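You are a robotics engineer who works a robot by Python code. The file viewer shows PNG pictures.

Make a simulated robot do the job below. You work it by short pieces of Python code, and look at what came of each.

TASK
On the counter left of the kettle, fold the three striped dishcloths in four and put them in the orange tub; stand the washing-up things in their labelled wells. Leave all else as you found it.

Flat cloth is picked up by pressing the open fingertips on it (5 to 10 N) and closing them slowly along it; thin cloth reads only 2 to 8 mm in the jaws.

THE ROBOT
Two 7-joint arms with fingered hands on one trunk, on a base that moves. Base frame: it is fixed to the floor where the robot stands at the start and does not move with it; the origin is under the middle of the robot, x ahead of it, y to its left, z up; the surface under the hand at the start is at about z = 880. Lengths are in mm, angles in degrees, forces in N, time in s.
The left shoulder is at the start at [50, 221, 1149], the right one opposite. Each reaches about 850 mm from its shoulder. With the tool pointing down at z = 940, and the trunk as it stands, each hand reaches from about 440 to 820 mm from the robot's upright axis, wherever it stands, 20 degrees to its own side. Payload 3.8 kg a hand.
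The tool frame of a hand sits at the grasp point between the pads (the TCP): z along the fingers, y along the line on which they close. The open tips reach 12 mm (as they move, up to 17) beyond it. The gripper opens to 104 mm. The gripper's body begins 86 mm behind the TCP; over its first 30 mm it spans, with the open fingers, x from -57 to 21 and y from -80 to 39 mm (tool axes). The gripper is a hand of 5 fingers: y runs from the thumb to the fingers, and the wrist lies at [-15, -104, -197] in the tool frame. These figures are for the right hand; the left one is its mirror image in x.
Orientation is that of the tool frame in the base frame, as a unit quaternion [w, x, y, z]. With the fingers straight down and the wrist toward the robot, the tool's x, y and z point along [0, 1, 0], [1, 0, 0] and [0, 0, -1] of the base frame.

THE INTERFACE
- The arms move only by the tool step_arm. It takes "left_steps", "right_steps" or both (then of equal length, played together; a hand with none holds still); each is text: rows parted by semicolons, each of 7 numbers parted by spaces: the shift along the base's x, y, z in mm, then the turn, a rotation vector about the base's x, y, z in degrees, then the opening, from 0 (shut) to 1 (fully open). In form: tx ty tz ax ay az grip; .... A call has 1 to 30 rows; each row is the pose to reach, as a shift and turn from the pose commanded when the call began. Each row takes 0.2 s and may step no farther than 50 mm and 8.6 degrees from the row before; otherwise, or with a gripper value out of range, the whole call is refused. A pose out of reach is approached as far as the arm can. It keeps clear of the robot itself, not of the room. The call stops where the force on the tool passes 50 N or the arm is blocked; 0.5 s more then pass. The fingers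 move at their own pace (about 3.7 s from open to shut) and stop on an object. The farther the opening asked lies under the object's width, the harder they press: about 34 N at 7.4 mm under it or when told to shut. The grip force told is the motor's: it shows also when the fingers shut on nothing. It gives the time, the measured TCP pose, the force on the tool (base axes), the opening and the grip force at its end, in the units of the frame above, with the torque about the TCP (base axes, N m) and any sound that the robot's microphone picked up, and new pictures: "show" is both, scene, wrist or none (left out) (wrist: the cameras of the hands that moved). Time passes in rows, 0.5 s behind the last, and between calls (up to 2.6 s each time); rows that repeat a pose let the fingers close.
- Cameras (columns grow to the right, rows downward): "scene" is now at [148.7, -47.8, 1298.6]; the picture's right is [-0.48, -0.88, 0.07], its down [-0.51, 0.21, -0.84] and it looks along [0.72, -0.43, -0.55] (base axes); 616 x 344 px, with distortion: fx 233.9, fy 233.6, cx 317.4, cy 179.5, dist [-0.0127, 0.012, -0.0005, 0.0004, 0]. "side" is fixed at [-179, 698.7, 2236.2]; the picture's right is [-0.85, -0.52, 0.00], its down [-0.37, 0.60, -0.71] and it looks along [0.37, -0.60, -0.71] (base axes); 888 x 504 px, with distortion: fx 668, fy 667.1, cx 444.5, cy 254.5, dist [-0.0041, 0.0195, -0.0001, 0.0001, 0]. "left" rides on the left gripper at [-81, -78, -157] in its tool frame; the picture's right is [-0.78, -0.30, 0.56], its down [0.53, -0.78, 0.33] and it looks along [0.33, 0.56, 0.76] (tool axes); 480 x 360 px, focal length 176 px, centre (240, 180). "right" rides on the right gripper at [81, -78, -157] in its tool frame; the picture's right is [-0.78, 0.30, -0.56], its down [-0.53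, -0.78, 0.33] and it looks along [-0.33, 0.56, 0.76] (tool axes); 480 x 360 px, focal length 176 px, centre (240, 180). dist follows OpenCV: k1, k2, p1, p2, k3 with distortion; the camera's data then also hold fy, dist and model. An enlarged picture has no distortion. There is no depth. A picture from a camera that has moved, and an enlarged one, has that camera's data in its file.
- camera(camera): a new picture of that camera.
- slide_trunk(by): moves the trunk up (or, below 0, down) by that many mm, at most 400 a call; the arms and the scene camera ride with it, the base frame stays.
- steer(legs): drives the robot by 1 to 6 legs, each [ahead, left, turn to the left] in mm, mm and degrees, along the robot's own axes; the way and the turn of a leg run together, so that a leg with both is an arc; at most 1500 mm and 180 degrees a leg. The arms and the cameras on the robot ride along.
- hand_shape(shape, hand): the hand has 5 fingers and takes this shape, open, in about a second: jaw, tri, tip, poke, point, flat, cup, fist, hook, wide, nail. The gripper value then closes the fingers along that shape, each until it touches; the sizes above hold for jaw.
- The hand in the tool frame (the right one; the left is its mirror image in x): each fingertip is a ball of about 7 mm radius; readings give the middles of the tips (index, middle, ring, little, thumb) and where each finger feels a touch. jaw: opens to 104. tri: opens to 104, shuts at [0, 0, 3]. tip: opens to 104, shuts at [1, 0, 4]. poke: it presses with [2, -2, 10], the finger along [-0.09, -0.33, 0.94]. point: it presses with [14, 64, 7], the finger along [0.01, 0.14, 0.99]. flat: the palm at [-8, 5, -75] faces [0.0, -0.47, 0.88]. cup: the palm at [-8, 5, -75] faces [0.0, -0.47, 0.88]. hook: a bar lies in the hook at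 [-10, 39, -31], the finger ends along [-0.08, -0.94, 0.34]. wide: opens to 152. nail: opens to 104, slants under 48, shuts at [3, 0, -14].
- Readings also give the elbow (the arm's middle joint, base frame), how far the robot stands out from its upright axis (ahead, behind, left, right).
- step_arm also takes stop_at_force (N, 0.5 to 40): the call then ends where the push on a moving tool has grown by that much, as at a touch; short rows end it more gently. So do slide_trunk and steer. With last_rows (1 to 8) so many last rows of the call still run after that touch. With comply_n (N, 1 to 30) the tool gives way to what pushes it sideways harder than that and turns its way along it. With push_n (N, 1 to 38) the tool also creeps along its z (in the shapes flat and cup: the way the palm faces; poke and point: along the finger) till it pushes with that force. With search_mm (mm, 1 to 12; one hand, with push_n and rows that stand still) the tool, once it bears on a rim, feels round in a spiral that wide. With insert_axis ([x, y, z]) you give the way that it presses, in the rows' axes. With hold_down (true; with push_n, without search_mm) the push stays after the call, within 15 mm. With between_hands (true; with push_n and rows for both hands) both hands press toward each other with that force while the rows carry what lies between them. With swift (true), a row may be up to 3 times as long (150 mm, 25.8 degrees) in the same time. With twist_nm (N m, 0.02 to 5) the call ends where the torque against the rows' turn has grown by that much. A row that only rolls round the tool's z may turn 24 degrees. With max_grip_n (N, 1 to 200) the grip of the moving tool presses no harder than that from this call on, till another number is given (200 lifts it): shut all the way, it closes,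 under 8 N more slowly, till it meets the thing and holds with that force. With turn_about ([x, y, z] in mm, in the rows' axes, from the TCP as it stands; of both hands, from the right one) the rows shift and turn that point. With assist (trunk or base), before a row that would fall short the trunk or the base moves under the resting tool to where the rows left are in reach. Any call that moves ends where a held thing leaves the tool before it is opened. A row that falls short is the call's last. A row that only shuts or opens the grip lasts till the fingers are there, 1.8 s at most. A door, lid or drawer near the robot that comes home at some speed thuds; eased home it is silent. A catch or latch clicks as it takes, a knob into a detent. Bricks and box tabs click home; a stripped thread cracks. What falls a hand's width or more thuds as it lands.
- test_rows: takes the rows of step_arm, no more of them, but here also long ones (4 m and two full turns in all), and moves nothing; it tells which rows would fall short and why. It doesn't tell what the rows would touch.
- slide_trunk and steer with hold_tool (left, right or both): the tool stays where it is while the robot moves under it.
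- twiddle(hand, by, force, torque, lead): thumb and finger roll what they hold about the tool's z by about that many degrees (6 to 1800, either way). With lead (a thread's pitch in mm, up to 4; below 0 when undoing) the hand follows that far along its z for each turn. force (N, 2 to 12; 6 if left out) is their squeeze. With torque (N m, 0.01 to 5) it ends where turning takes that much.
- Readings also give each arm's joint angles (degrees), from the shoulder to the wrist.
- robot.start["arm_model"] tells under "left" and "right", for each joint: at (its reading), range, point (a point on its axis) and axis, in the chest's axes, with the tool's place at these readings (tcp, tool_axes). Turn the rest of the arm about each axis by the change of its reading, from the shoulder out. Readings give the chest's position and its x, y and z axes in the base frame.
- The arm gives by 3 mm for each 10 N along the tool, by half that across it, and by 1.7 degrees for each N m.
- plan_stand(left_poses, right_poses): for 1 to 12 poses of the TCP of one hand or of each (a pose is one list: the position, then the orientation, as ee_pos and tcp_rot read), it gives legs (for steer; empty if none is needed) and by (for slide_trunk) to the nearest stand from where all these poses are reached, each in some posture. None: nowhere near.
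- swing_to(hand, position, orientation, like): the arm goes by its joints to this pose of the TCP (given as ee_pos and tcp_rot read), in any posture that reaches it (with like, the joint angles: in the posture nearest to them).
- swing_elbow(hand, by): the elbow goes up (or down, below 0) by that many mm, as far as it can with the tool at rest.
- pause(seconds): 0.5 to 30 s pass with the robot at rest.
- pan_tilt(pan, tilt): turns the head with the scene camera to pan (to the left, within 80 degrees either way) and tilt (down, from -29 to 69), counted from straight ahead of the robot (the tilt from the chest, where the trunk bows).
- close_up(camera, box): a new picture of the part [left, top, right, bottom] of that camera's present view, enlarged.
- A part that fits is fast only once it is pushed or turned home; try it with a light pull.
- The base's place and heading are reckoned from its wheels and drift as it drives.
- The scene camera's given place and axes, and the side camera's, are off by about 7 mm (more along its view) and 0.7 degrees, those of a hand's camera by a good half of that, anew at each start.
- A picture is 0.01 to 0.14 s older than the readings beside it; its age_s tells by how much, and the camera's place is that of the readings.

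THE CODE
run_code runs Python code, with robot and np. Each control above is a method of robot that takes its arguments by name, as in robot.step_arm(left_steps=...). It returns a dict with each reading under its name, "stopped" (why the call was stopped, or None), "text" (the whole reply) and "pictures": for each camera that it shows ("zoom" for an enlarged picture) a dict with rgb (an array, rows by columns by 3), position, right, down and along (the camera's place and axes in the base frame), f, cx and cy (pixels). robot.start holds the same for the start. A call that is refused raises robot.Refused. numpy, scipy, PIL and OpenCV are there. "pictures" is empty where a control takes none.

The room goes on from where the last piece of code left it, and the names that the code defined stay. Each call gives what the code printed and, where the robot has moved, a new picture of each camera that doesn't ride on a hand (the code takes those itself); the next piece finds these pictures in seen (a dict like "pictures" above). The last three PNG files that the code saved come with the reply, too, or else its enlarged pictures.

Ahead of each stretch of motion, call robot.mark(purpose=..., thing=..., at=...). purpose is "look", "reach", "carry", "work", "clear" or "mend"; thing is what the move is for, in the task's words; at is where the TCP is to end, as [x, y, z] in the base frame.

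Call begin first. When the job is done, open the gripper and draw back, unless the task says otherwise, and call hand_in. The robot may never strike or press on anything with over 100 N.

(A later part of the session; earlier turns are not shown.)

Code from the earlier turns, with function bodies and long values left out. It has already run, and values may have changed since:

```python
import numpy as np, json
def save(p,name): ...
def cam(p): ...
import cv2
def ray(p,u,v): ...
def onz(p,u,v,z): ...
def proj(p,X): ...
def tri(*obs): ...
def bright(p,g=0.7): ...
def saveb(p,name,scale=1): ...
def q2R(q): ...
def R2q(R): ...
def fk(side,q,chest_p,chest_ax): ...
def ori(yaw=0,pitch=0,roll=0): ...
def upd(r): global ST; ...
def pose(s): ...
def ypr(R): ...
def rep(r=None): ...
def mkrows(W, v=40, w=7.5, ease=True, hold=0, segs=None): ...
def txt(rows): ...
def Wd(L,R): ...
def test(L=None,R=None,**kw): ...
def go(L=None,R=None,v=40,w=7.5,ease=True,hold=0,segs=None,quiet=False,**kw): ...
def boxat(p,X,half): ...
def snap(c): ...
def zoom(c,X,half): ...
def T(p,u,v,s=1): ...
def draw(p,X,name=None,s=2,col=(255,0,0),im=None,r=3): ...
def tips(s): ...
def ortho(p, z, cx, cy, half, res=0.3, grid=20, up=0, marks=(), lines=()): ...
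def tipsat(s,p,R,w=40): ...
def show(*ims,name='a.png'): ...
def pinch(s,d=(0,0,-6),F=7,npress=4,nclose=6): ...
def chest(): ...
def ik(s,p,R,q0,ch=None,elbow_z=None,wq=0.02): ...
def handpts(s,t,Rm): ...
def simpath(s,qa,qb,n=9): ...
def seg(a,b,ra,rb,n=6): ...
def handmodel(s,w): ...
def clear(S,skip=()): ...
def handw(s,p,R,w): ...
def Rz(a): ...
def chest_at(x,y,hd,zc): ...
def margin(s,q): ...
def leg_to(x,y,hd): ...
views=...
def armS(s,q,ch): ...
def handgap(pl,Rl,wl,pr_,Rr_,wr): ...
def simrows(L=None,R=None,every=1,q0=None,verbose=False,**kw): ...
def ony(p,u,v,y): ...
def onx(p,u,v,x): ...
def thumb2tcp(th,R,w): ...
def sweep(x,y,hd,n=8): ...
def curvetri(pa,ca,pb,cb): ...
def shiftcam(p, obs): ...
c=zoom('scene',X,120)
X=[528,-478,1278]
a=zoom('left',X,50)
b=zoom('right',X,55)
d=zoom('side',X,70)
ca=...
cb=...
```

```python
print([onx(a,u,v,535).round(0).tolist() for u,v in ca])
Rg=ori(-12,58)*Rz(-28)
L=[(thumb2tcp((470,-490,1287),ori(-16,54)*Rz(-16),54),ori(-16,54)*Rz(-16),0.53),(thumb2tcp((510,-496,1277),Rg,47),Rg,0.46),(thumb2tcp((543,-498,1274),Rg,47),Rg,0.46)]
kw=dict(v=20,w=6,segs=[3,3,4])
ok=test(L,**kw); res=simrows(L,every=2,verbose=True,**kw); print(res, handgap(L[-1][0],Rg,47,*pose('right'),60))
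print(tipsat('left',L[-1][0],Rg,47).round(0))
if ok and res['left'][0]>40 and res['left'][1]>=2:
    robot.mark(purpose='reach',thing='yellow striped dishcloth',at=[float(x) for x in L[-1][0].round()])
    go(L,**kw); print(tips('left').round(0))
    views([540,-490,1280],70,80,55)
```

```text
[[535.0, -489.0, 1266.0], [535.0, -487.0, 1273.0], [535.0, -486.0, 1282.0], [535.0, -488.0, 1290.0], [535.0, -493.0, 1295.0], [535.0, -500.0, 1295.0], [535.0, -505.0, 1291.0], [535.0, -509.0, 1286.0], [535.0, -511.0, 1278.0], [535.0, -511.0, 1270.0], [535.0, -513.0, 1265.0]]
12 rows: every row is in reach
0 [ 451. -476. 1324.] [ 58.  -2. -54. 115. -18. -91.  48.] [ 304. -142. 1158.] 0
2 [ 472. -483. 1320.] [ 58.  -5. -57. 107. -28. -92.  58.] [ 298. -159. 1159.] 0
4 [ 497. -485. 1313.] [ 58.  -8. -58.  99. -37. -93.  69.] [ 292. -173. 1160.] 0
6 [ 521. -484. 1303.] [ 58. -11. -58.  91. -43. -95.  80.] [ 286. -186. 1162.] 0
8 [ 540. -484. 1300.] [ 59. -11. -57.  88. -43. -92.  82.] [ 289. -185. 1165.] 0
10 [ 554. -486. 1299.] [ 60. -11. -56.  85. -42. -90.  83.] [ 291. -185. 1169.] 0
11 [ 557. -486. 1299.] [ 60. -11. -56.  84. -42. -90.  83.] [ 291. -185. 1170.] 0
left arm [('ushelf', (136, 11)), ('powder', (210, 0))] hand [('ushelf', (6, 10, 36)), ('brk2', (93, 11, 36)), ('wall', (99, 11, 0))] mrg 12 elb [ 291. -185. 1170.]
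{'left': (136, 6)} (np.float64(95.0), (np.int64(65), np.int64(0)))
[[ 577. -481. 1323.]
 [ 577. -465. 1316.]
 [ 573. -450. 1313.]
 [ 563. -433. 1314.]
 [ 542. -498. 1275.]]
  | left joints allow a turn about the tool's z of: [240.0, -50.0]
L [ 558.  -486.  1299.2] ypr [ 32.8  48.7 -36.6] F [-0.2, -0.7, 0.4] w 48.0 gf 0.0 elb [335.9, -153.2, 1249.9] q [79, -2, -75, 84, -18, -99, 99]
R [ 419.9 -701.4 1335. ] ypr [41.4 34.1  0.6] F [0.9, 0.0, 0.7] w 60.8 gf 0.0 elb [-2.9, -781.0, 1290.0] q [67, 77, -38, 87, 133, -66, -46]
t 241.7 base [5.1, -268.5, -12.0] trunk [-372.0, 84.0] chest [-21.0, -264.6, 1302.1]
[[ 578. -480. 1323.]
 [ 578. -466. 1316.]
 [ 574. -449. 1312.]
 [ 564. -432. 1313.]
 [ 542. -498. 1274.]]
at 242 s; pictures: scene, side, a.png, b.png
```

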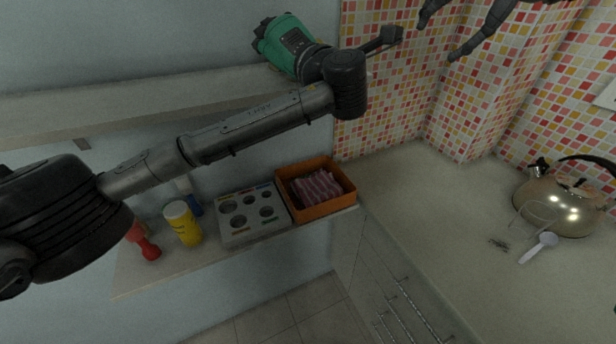

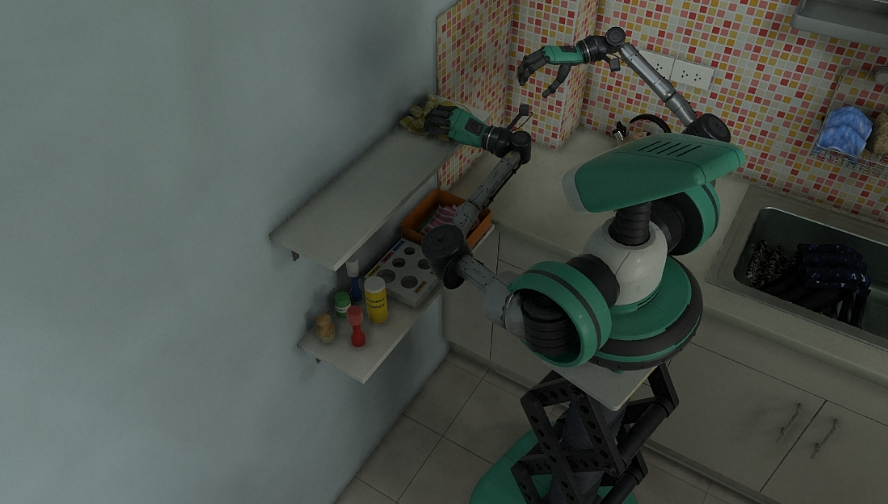

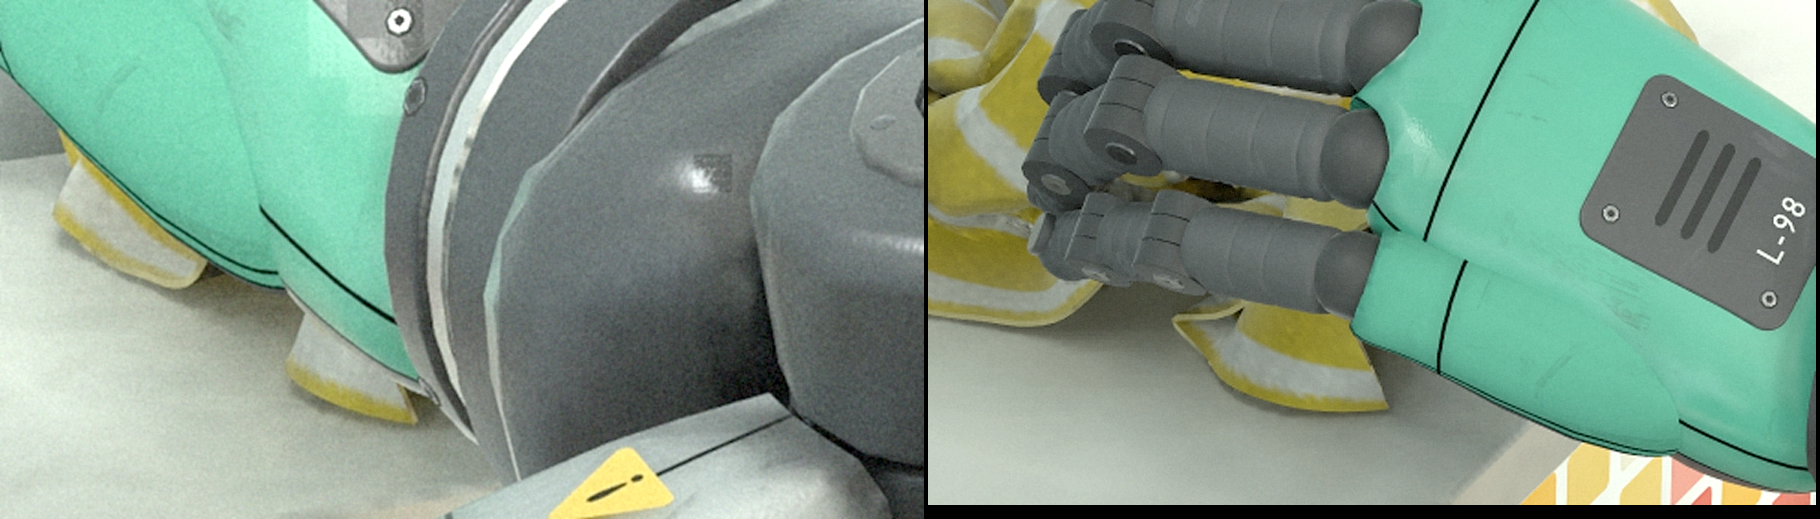

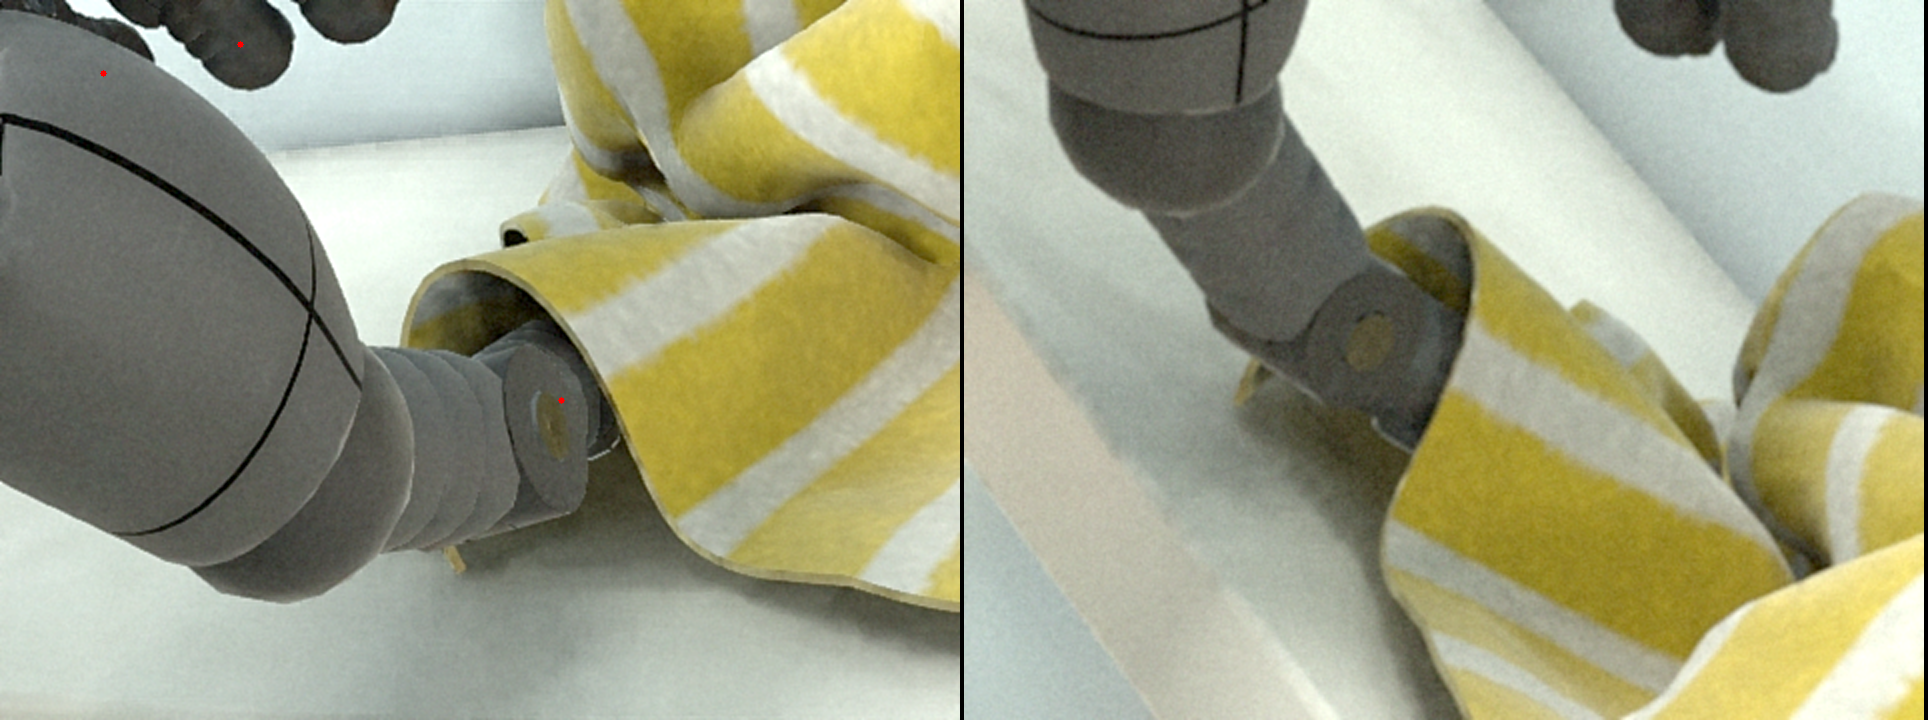

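```python
L=[(thumb2tcp(t,Rg,w),Rg,w/104) for t,w in [((549,-494,1274),46),((549,-484,1276),32),((548,-476,1281),14),((547,-473,1285),0)]]
kw=dict(segs=[2,3,4,3],ease=False,hold=3)
ok=test(L,**kw); res=simrows(L,every=2,**kw); print(res); print(tipsat('left',L[-1][0],Rg,0).round(0))
if ok and res['left'][1]>=2:
    robot.mark(purpose='reach',thing='yellow striped dishcloth',at=[float(x) for x in L[-1][0].round()])
    go(L,max_grip_n=14,**kw); print(tips('left').round(0))
    views([545,-480,1285],70,80,55)
```

```text
15 rows: every row is in reach
left arm [('ushelf', (107, 8)), ('brk1', (209, 8))] hand [('ushelf', (6, 0, 36)), ('brk2', (92, 0, 36)), ('wall', (95, 0, 0))] mrg 14 elb [ 339. -138. 1242.]
{'left': (107, 6)}
[[ 555. -473. 1299.]
 [ 555. -458. 1292.]
 [ 551. -442. 1288.]
 [ 541. -425. 1290.]
 [ 546. -473. 1286.]]
  | left_mean force: [-0.02, -0.72, 0.38]
  | right_mean force: [0.89, 0.1, 0.69]
  | left joints allow a turn about the tool's z of: [280.0, -50.0]
L [ 547.9 -469.5 1292.3] ypr [ 33.2  48.2 -37. ] F [0.0, -0.8, 0.4] w 0.0 gf 13.7 elb [339.1, -138.1, 1240.1] q [78, 1, -75, 90, -18, -101, 99]
R [ 419.8 -701.4 1334.9] ypr [41.4 34.1  0.6] F [1.0, 0.0, 0.7] w 60.8 gf 0.1 elb [-2.9, -781.0, 1290.0] q [67, 77, -38, 87, 133, -66, -46]
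t 245.1 base [5.1, -268.5, -12.0] trunk [-372.0, 84.0] chest [-21.0, -264.5, 1302.1]
[[ 555. -475. 1295.]
 [ 553. -459. 1288.]
 [ 546. -444. 1281.]
 [ 536. -427. 1284.]
 [ 546. -472. 1284.]]
at 245 s; pictures: scene, side, a.png, b.png
```

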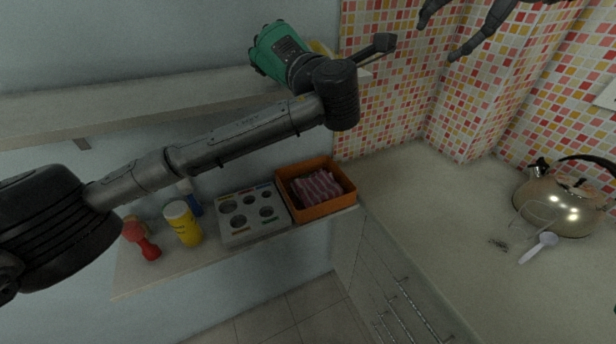

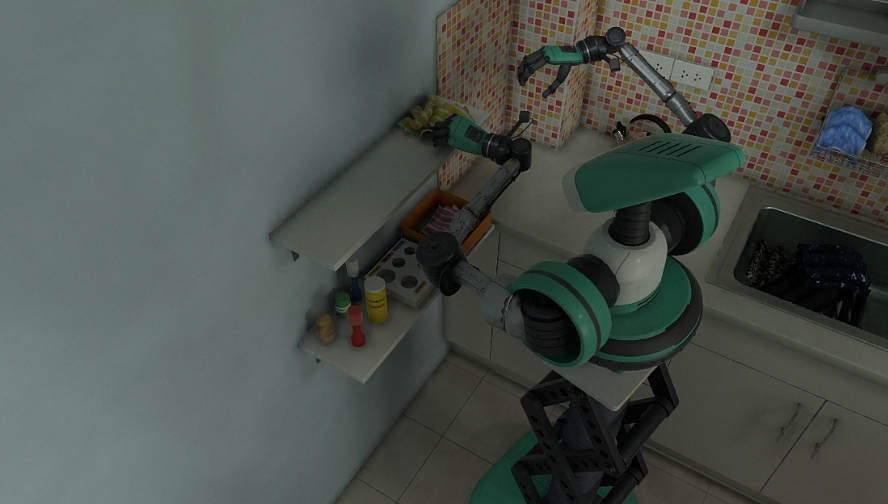

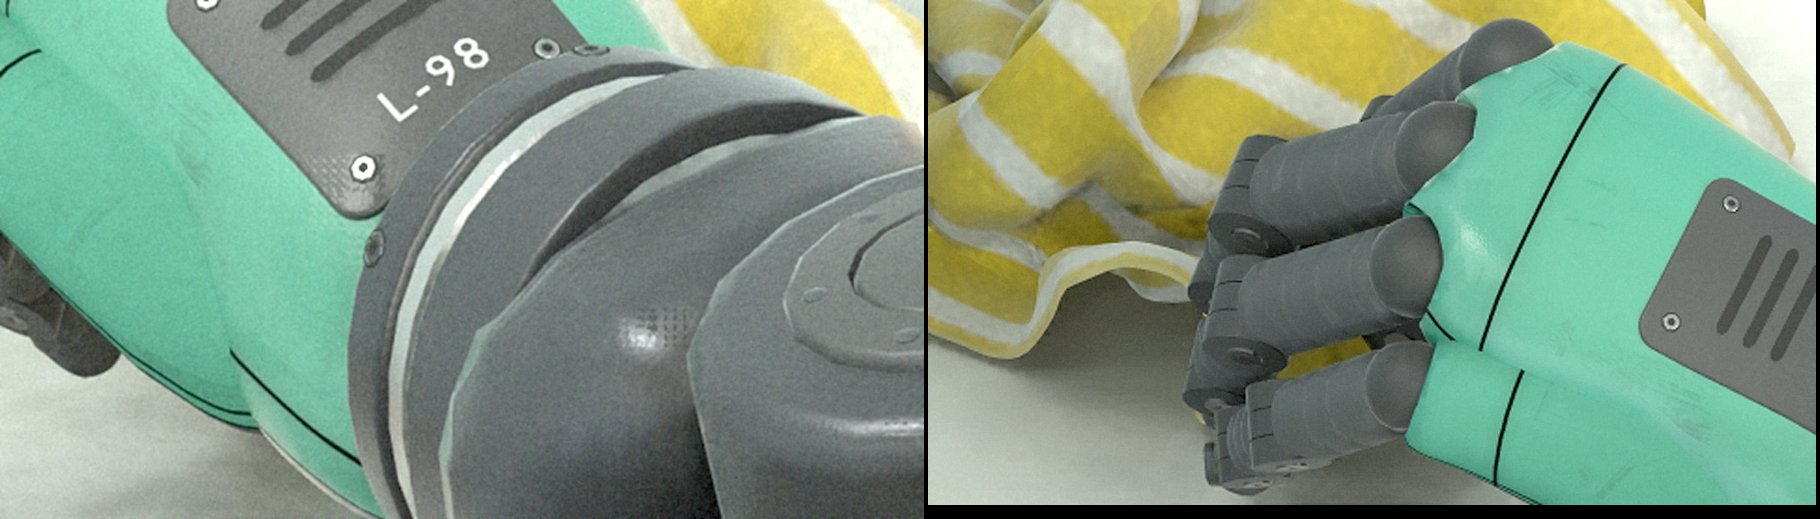

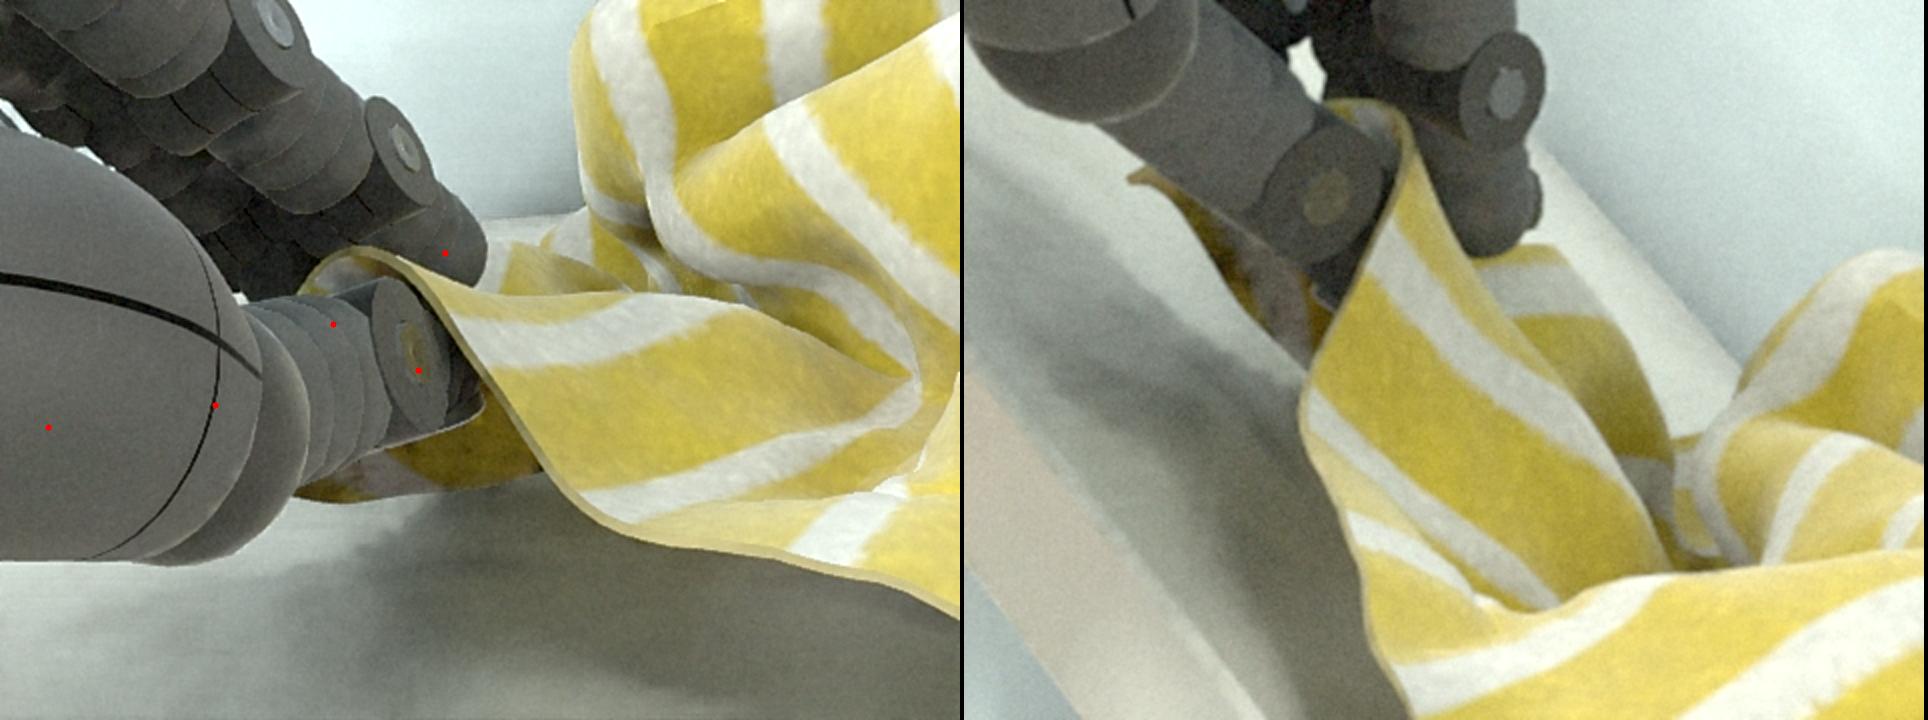

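```python
L=[((540,-455,1312),ori(-14,55)*Rz(-24),None),((528,-420,1335),ori(-22,47)*Rz(-14),None),((522,-388,1342),ori(-28,40)*Rz(-6),None)]
kw=dict(v=15,w=5)
ok=test(L,**kw); res=simrows(L,every=2,verbose=True,**kw); print(res)
if ok and res['left'][0]>50 and res['left'][1]>=5:
    robot.mark(purpose='work',thing='yellow striped dishcloth',at=[522,-388,1342])
    go(L,**kw)
    views([540,-520,1270],150,170,140)
```

```text
10 rows: every row is in reach
0 [ 546. -466. 1298.] [  78.    2.  -75.   92.  -17. -101.   97.] [ 341. -133. 1243.] 0
2 [ 538. -451. 1316.] [ 79.   7. -72.  99. -11. -99.  90.] [ 348. -107. 1251.] 0
4 [ 531. -432. 1330.] [ 80.  14. -68. 107.  -2. -94.  82.] [ 354.  -71. 1258.] 0
6 [ 526. -412. 1337.] [ 81.  21. -63. 113.   9. -89.  73.] [ 354.  -35. 1263.] 0
8 [ 523. -393. 1342.] [ 81.  27. -59. 115.  20. -83.  65.] [ 351.   -5. 1268.] 0
9 [ 522. -388. 1342.] [ 81.  28. -58. 116.  23. -82.  62.] [ 349.    3. 1269.] 0
left arm [('ushelf', (93, 4)), ('brk1', (179, 6))] hand [('ushelf', (23, 0, 36)), ('brk2', (122, 0, 36)), ('wall', (123, 0, 0))] mrg 14 elb [ 349.    3. 1269.]
{'left': (93, 23)}
  | left joints allow a turn about the tool's z of: [220.0, -50.0]
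L [ 521.9 -387.4 1342.7] ypr [-20.   40.2  -5.3] F [0.1, -0.6, 0.1] w 0.0 gf 14.0 elb [349.0, 3.8, 1269.3] q [81, 29, -58, 116, 23, -82, 63]
R [ 419.9 -701.1 1334.9] ypr [41.4 34.1  0.6] F [1.0, 0.3, 0.8] w 60.8 gf 0.0 elb [-1.9, -781.1, 1288.8] q [68, 77, -38, 87, 133, -66, -46]
t 247.6 base [5.0, -268.5, -12.0] trunk [-372.0, 84.0] chest [-20.9, -264.2, 1301.3]
at 248 s; pictures: scene, side, a.png, b.png
```

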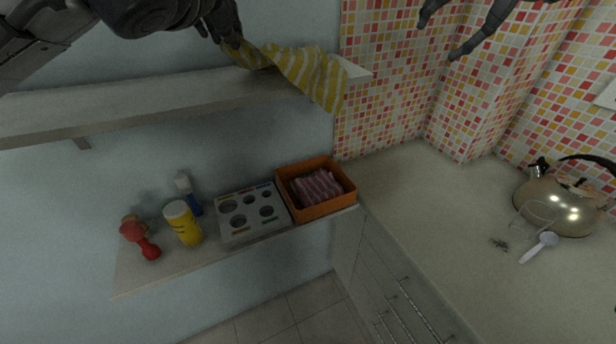

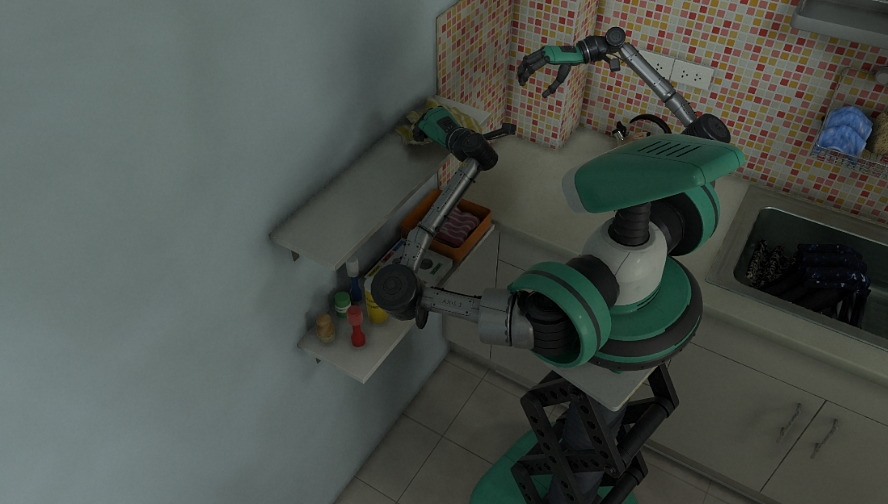

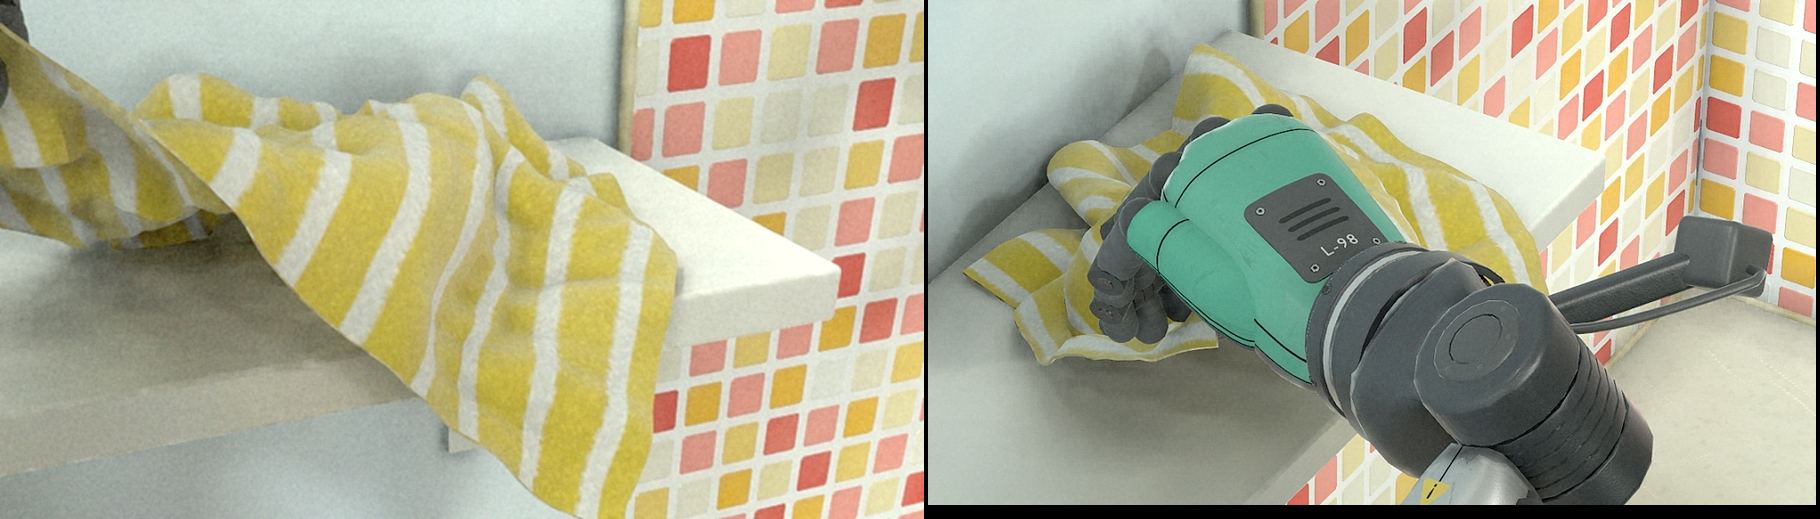

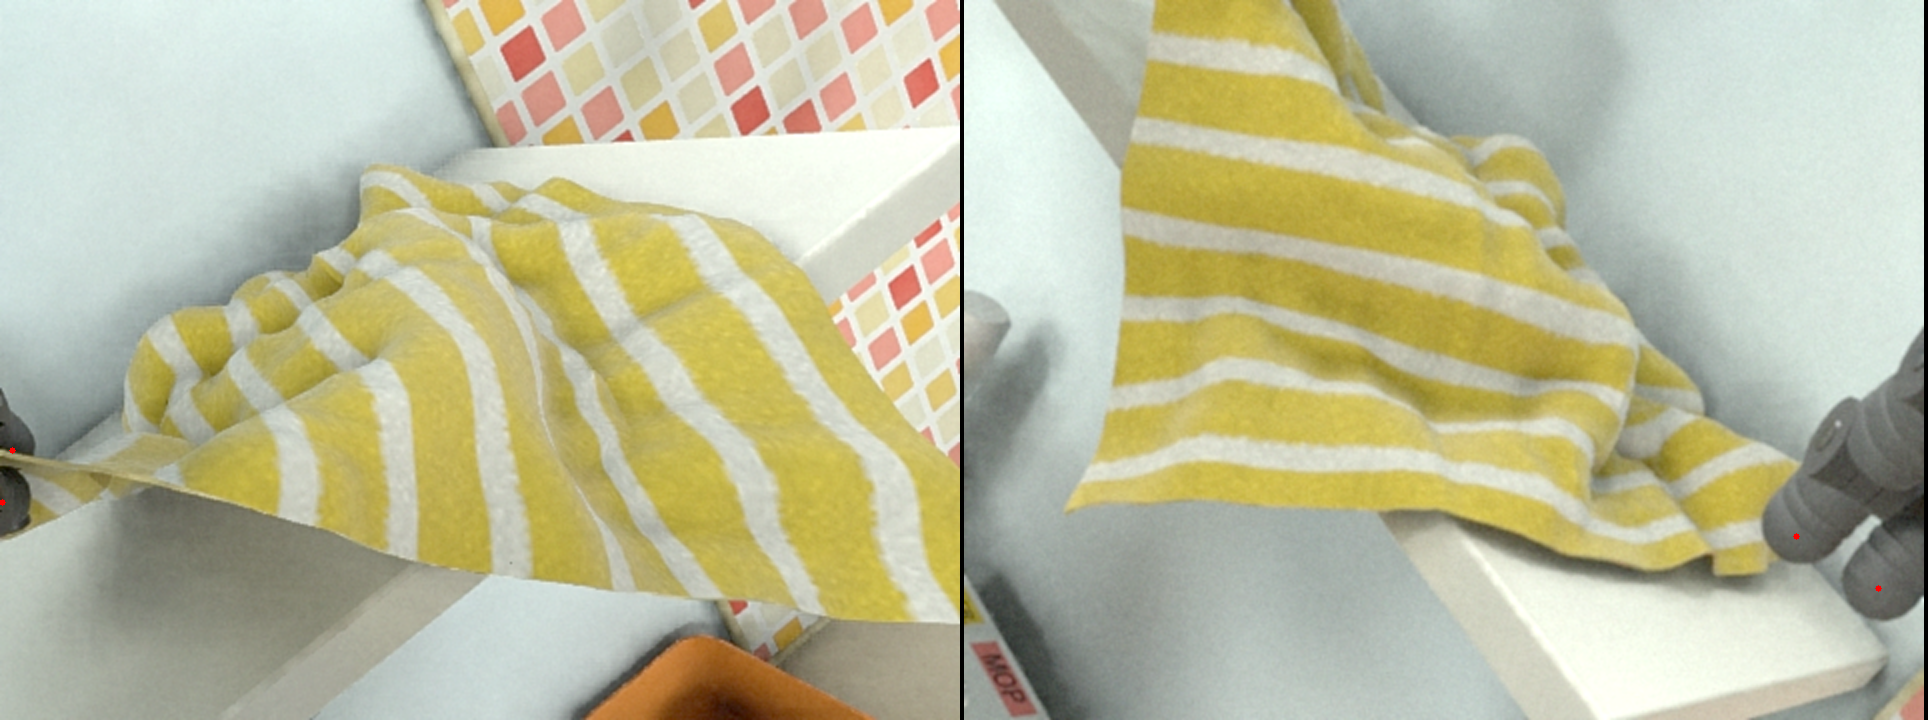

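```python
import inspect
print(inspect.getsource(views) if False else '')
print(pose('left'), pose('right'))
views([450,-555,1215],70,70,70)
```

```text
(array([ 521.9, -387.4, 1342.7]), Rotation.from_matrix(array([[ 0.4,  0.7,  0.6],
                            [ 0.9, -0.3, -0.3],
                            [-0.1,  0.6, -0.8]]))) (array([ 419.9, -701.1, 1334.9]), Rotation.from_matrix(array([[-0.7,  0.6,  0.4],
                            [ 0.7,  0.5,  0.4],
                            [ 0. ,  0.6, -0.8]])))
at 248 s; pictures: a.png, b.png
```

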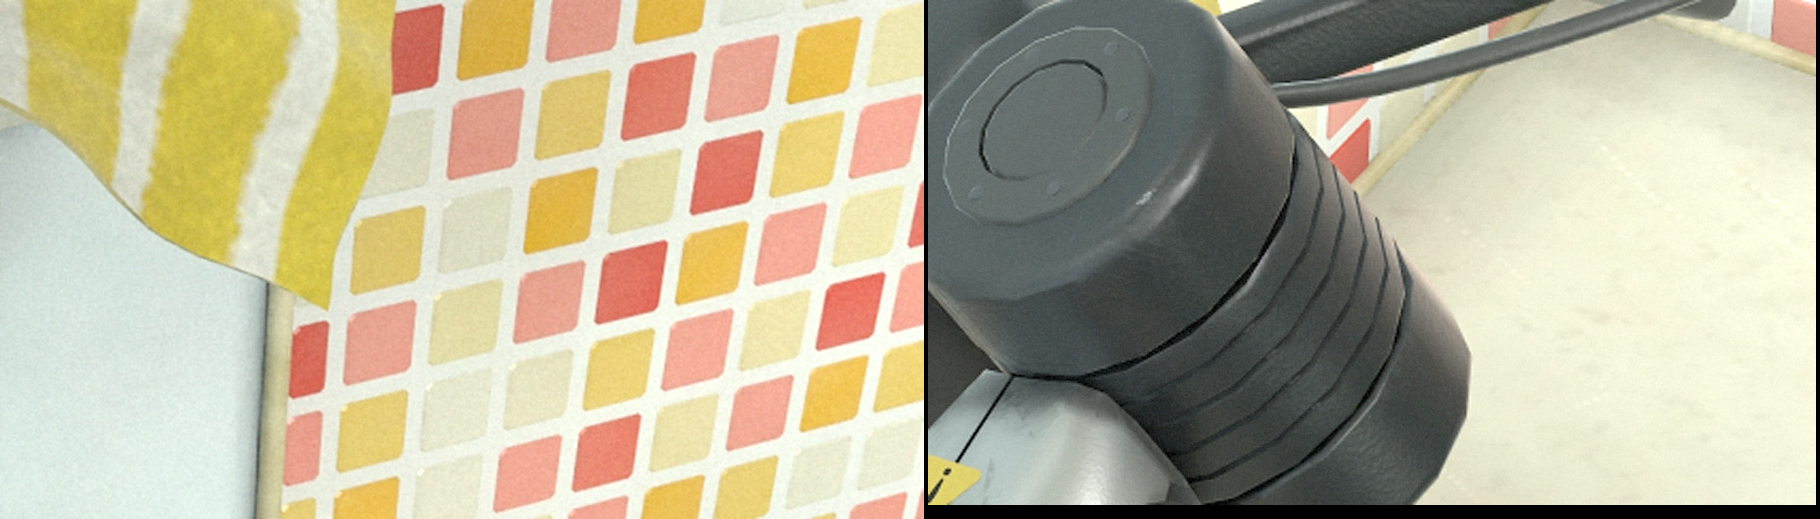

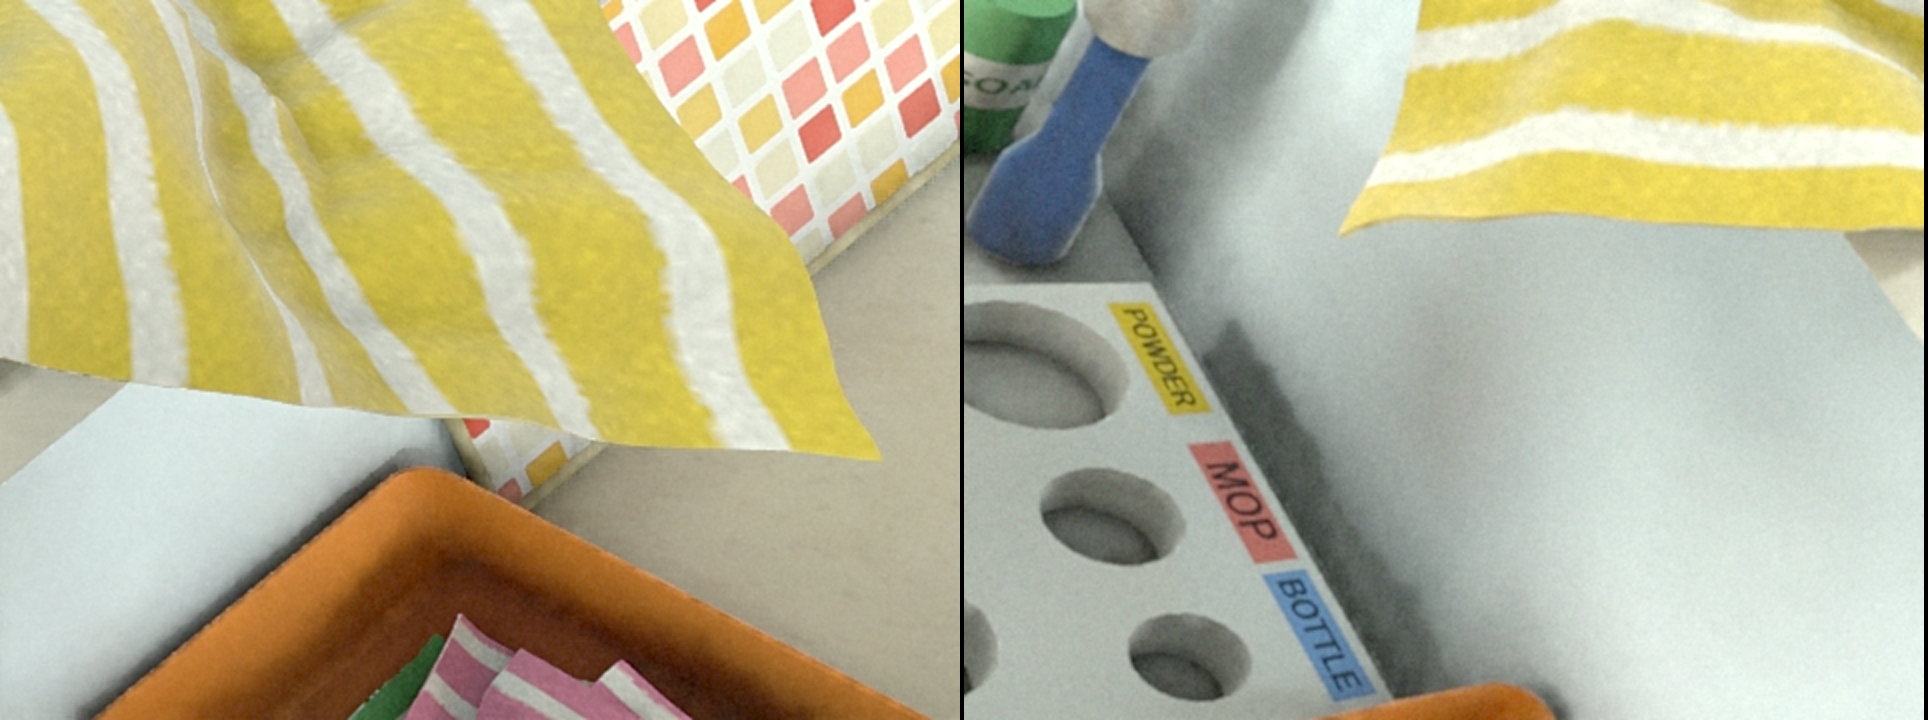

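```python
tl=T(a,881,459,2); tr_=T(b,1340-964,235,2); ts=T(c,330,311,1.5)
print(tri(tl,tr_)); print(tri(tl,ts)); print(tri(tr_,ts)); print(tri(tl,tr_,ts))
l=snap('left'); r_=snap('right'); s_=snap('scene')
show(l['rgb'],r_['rgb'],name='c.png')
```

```text
(array([ 443.6, -531.8, 1218.4]), [1.1, 1.1])
(array([ 446.7, -532.6, 1214.4]), [2.2, 2.2])
(array([ 444.9, -529.1, 1215.1]), [0.3, 0.3])
(array([ 444.4, -530.6, 1216.6]), [2.6, 0.6, 2.2])
at 248 s; pictures: c.png
```

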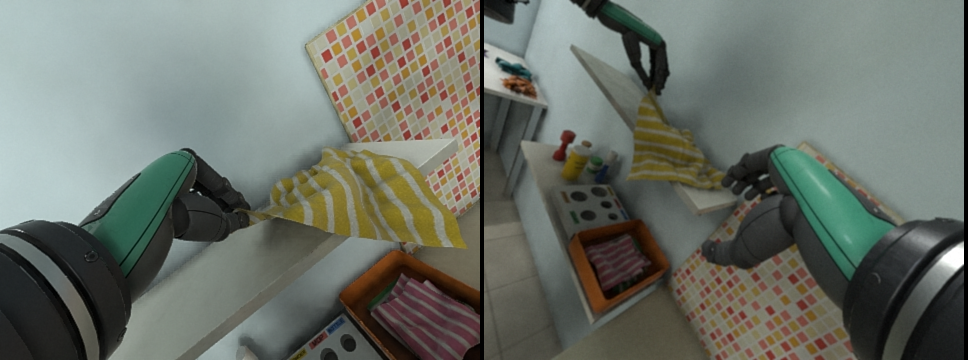

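```python
views([470,-510,1250],110,110,110)
```

```text
at 248 s; pictures: a.png, b.png
```

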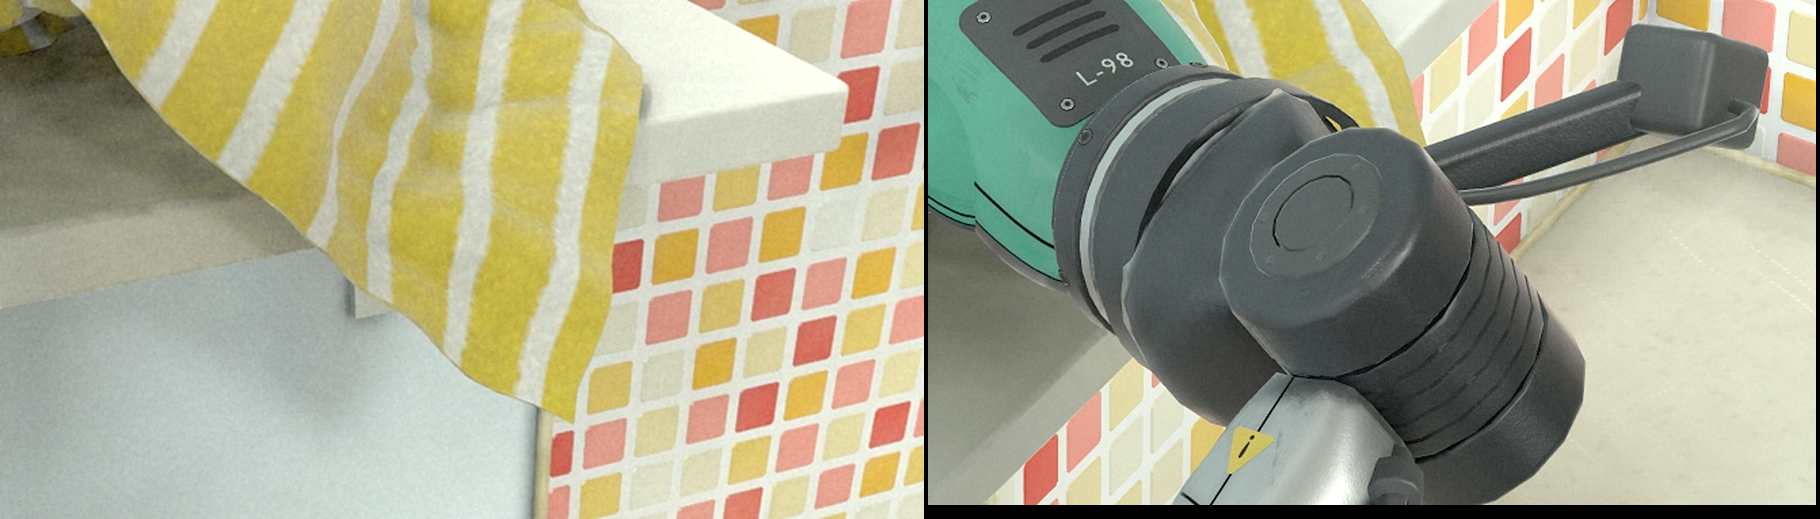

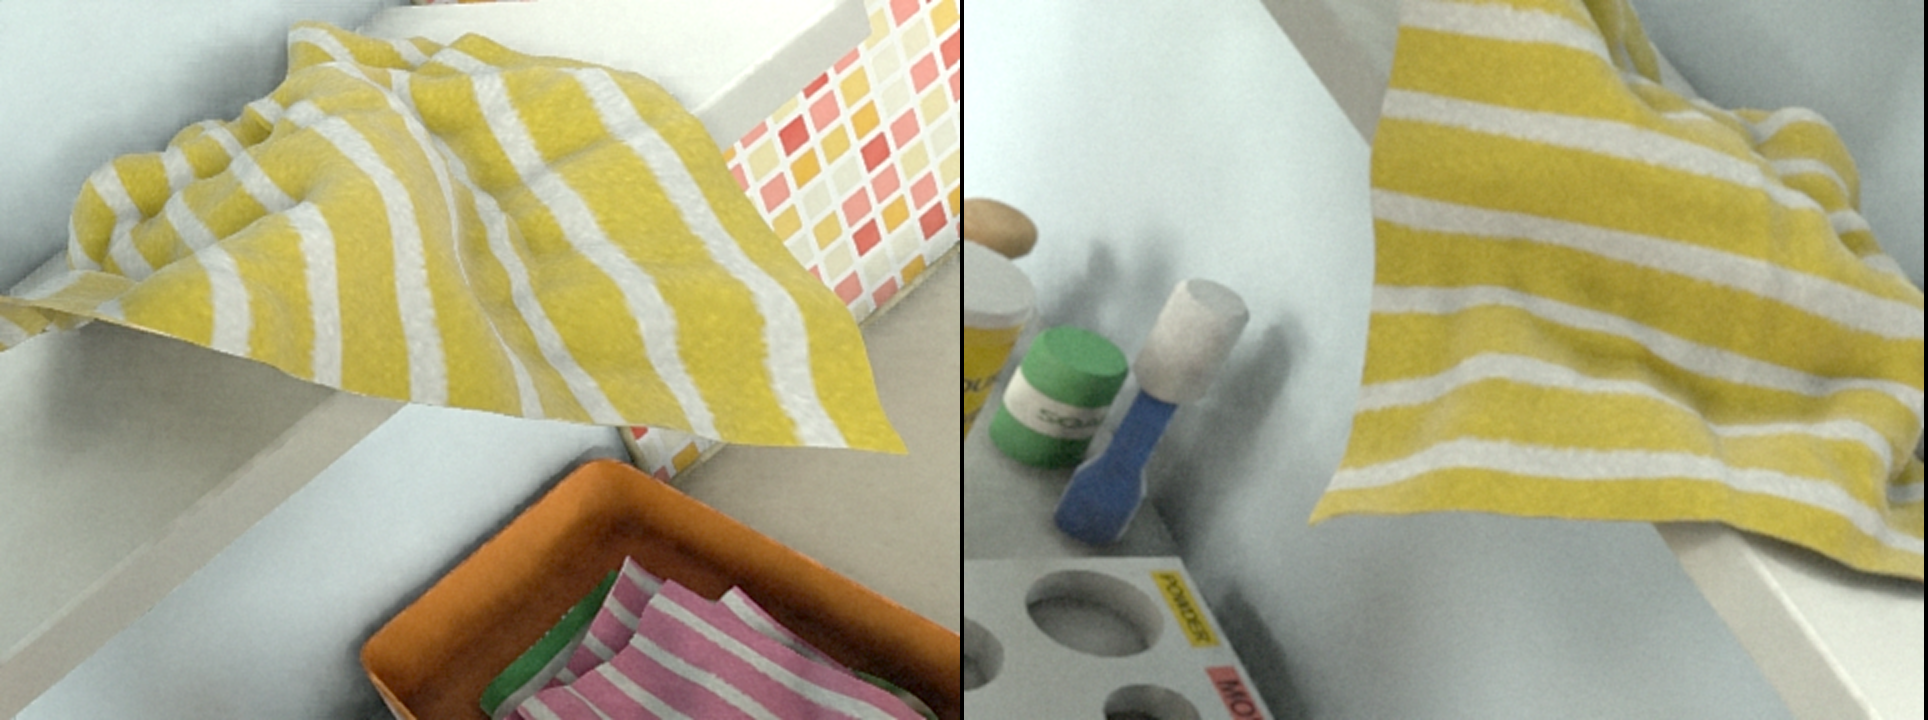

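```python
Ls=[(906,453),(822,446),(703,436),(603,422),(532,416),(428,402),(327,384)]
Rs=[(1310,522),(1333,481),(1351,401),(1368,300),(1372,204),(1384,103),(1400,12)]
for (u,v),(u2,v2) in zip(Ls,Rs): print(tri(T(a,u,v,2),T(b,u2-964,v2,2)))
ca=np.array([(906,453),(875,385),(860,330),(830,290),(770,230),(720,150),(690,115),(640,75)])/2
cb=(np.array([(1310,522),(1340,516),(1400,512),(1500,514),(1600,518),(1720,524),(1800,545),(1870,572),(1920,580)])-[964,0])/2
try:
    print(curvetri(a,ca,b,cb))
except Exception as e: print('err',e)
```

```text
(array([ 443.7, -531.5, 1218.9]), [0.9, 0.9])
(array([ 451.2, -522.7, 1223.1]), [1.0, 1.0])
(array([ 459.3, -506.3, 1233.4]), [1.9, 1.9])
(array([ 463.4, -489.4, 1250. ]), [1.7, 1.7])
(array([ 462.8, -474.7, 1266.1]), [1.0, 1.0])
(array([ 465.7, -457.6, 1283.2]), [0.9, 0.9])
(array([ 469.1, -442.3, 1299.4]), [0.8, 0.8])
[(array([ 444.5, -531.7, 1219.3]), [0.0, 0.0]), (array([ 451.1, -539.1, 1228.7]), [0.1, 0.1]), (array([ 455.7, -546.4, 1236.2]), [0.1, 0.1]), (array([ 462.3, -551.5, 1241. ]), [0.1, 0.1]), (array([ 475.8, -559.5, 1248.1]), [0.2, 0.2]), (array([ 491.4, -573.3, 1259.9]), [0.2, 0.2]), (array([ 500.7, -580.1, 1264.9]), [0.1, 0.1]), (array([ 520.6, -592.9, 1268. ]), [0.0, 0.0])]
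at 248 s; pictures: none, as the robot has not moved
```

```python
for yaw in (40,46,52):
    Rg=ori(yaw,88)*Rz(-20)
    th=[((436,-562,1203),70),((460,-531,1210),70),((461,-529,1230),56),((459,-529,1248),32),((458,-529,1258),0)]
    Rw=[(np.array([415,-655,1290.]),ori(46,62)*Rz(-10),70/104)]+[(thumb2tcp(np.array(t,float),Rg,w),Rg,w/104) for t,w in th]
    print(yaw); test(None,Rw)
    print(np.round(tipsat('right',Rw[-1][0],Rg,0)))
    pl,Rl=pose('left')
    print([round(float(np.min(handgap(pl,Rl,0,p,R,g*104)[0] if isinstance(handgap(pl,Rl,0,p,R,g*104),tuple) else handgap(pl,Rl,0,p,R,g*104)))) for p,R,g in Rw])
    print(simrows(None,Rw))
```

```text
40
13 rows: every row is in reach
[[ 451. -521. 1270.]
 [ 462. -533. 1276.]
 [ 468. -546. 1282.]
 [ 468. -564. 1290.]
 [ 457. -530. 1258.]]
[242, 171, 132, 130, 136, 148]
right arm [('counter', (141, 10)), ('ushelf', (146, 11))] hand [('ushelf', (34, 12, 18)), ('brk2', (123, 12, 27)), ('wall', (207, 12, 18))] mrg 2 elb [  17. -681. 1084.]
{'right': (141, 34)}
46
13 rows: every row is in reach
[[ 450. -522. 1270.]
 [ 462. -532. 1276.]
 [ 470. -545. 1282.]
 [ 472. -563. 1290.]
 [ 457. -530. 1258.]]
[242, 174, 135, 133, 138, 149]
right arm [('ushelf', (134, 11)), ('counter', (148, 10))] hand [('ushelf', (33, 12, 18)), ('brk2', (120, 12, 27)), ('wall', (204, 12, 27))] mrg 2 elb [  34. -684. 1091.]
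{'right': (134, 33)}
52
13 rows: every row is in reach
[[ 449. -523. 1270.]
 [ 462. -532. 1276.]
 [ 472. -544. 1282.]
 [ 475. -561. 1290.]
 [ 457. -530. 1258.]]
[242, 177, 138, 135, 139, 150]
right arm [('ushelf', (123, 11)), ('counter', (154, 10))] hand [('ushelf', (31, 12, 18)), ('brk2', (117, 12, 27)), ('wall', (201, 12, 27))] mrg 2 elb [  53. -684. 1097.]
{'right': (123, 31)}
at 248 s; pictures: scene, side
```

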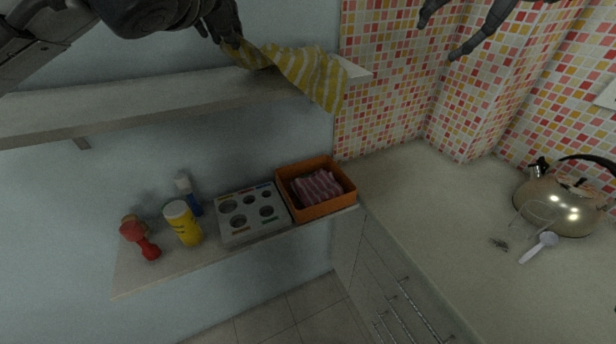

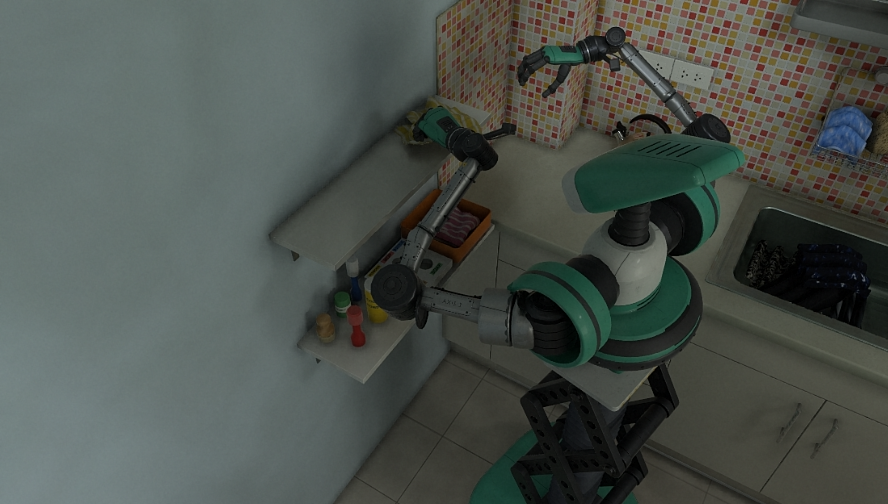

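```python
Rg=ori(42,88)*Rz(-20)
pre=thumb2tcp(np.array([438,-556,1204.]),Rg,70)
Rw=[(np.array([410,-640,1282.]),ori(42,66)*Rz(-12),70/104),(pre,Rg,70/104)]
test(None,Rw); print(pre)
robot.mark(purpose='reach',thing='yellow striped dishcloth',at=[float(x) for x in thumb2tcp(np.array([458,-529,1258.]),Rg,0)])
r=go(None,Rw)
views([455,-535,1235],80,80,80)
```

```text
9 rows: every row is in reach
[ 426.3 -546.9 1244.1]
  | right joints allow a turn about the tool's z of: [100.0, -120.0]
L [ 521.8 -388.  1342.2] ypr [-19.9  40.   -5.4] F [0.0, -0.5, 0.0] w 0.0 gf 14.0 elb [349.1, 4.0, 1270.1] q [81, 29, -58, 116, 23, -82, 63]
R [ 426.5 -546.8 1244.4] ypr [126.7  70.  -84.7] F [2.0, 0.6, 1.6] w 68.8 gf 0.1 elb [12.9, -630.0, 1047.0] q [10, 25, 8, 103, 141, -61, -102]
t 250.2 base [5.1, -268.4, -12.0] trunk [-372.0, 84.0] chest [-21.0, -264.2, 1302.1]
at 250 s; pictures: scene, side, a.png, b.png
```

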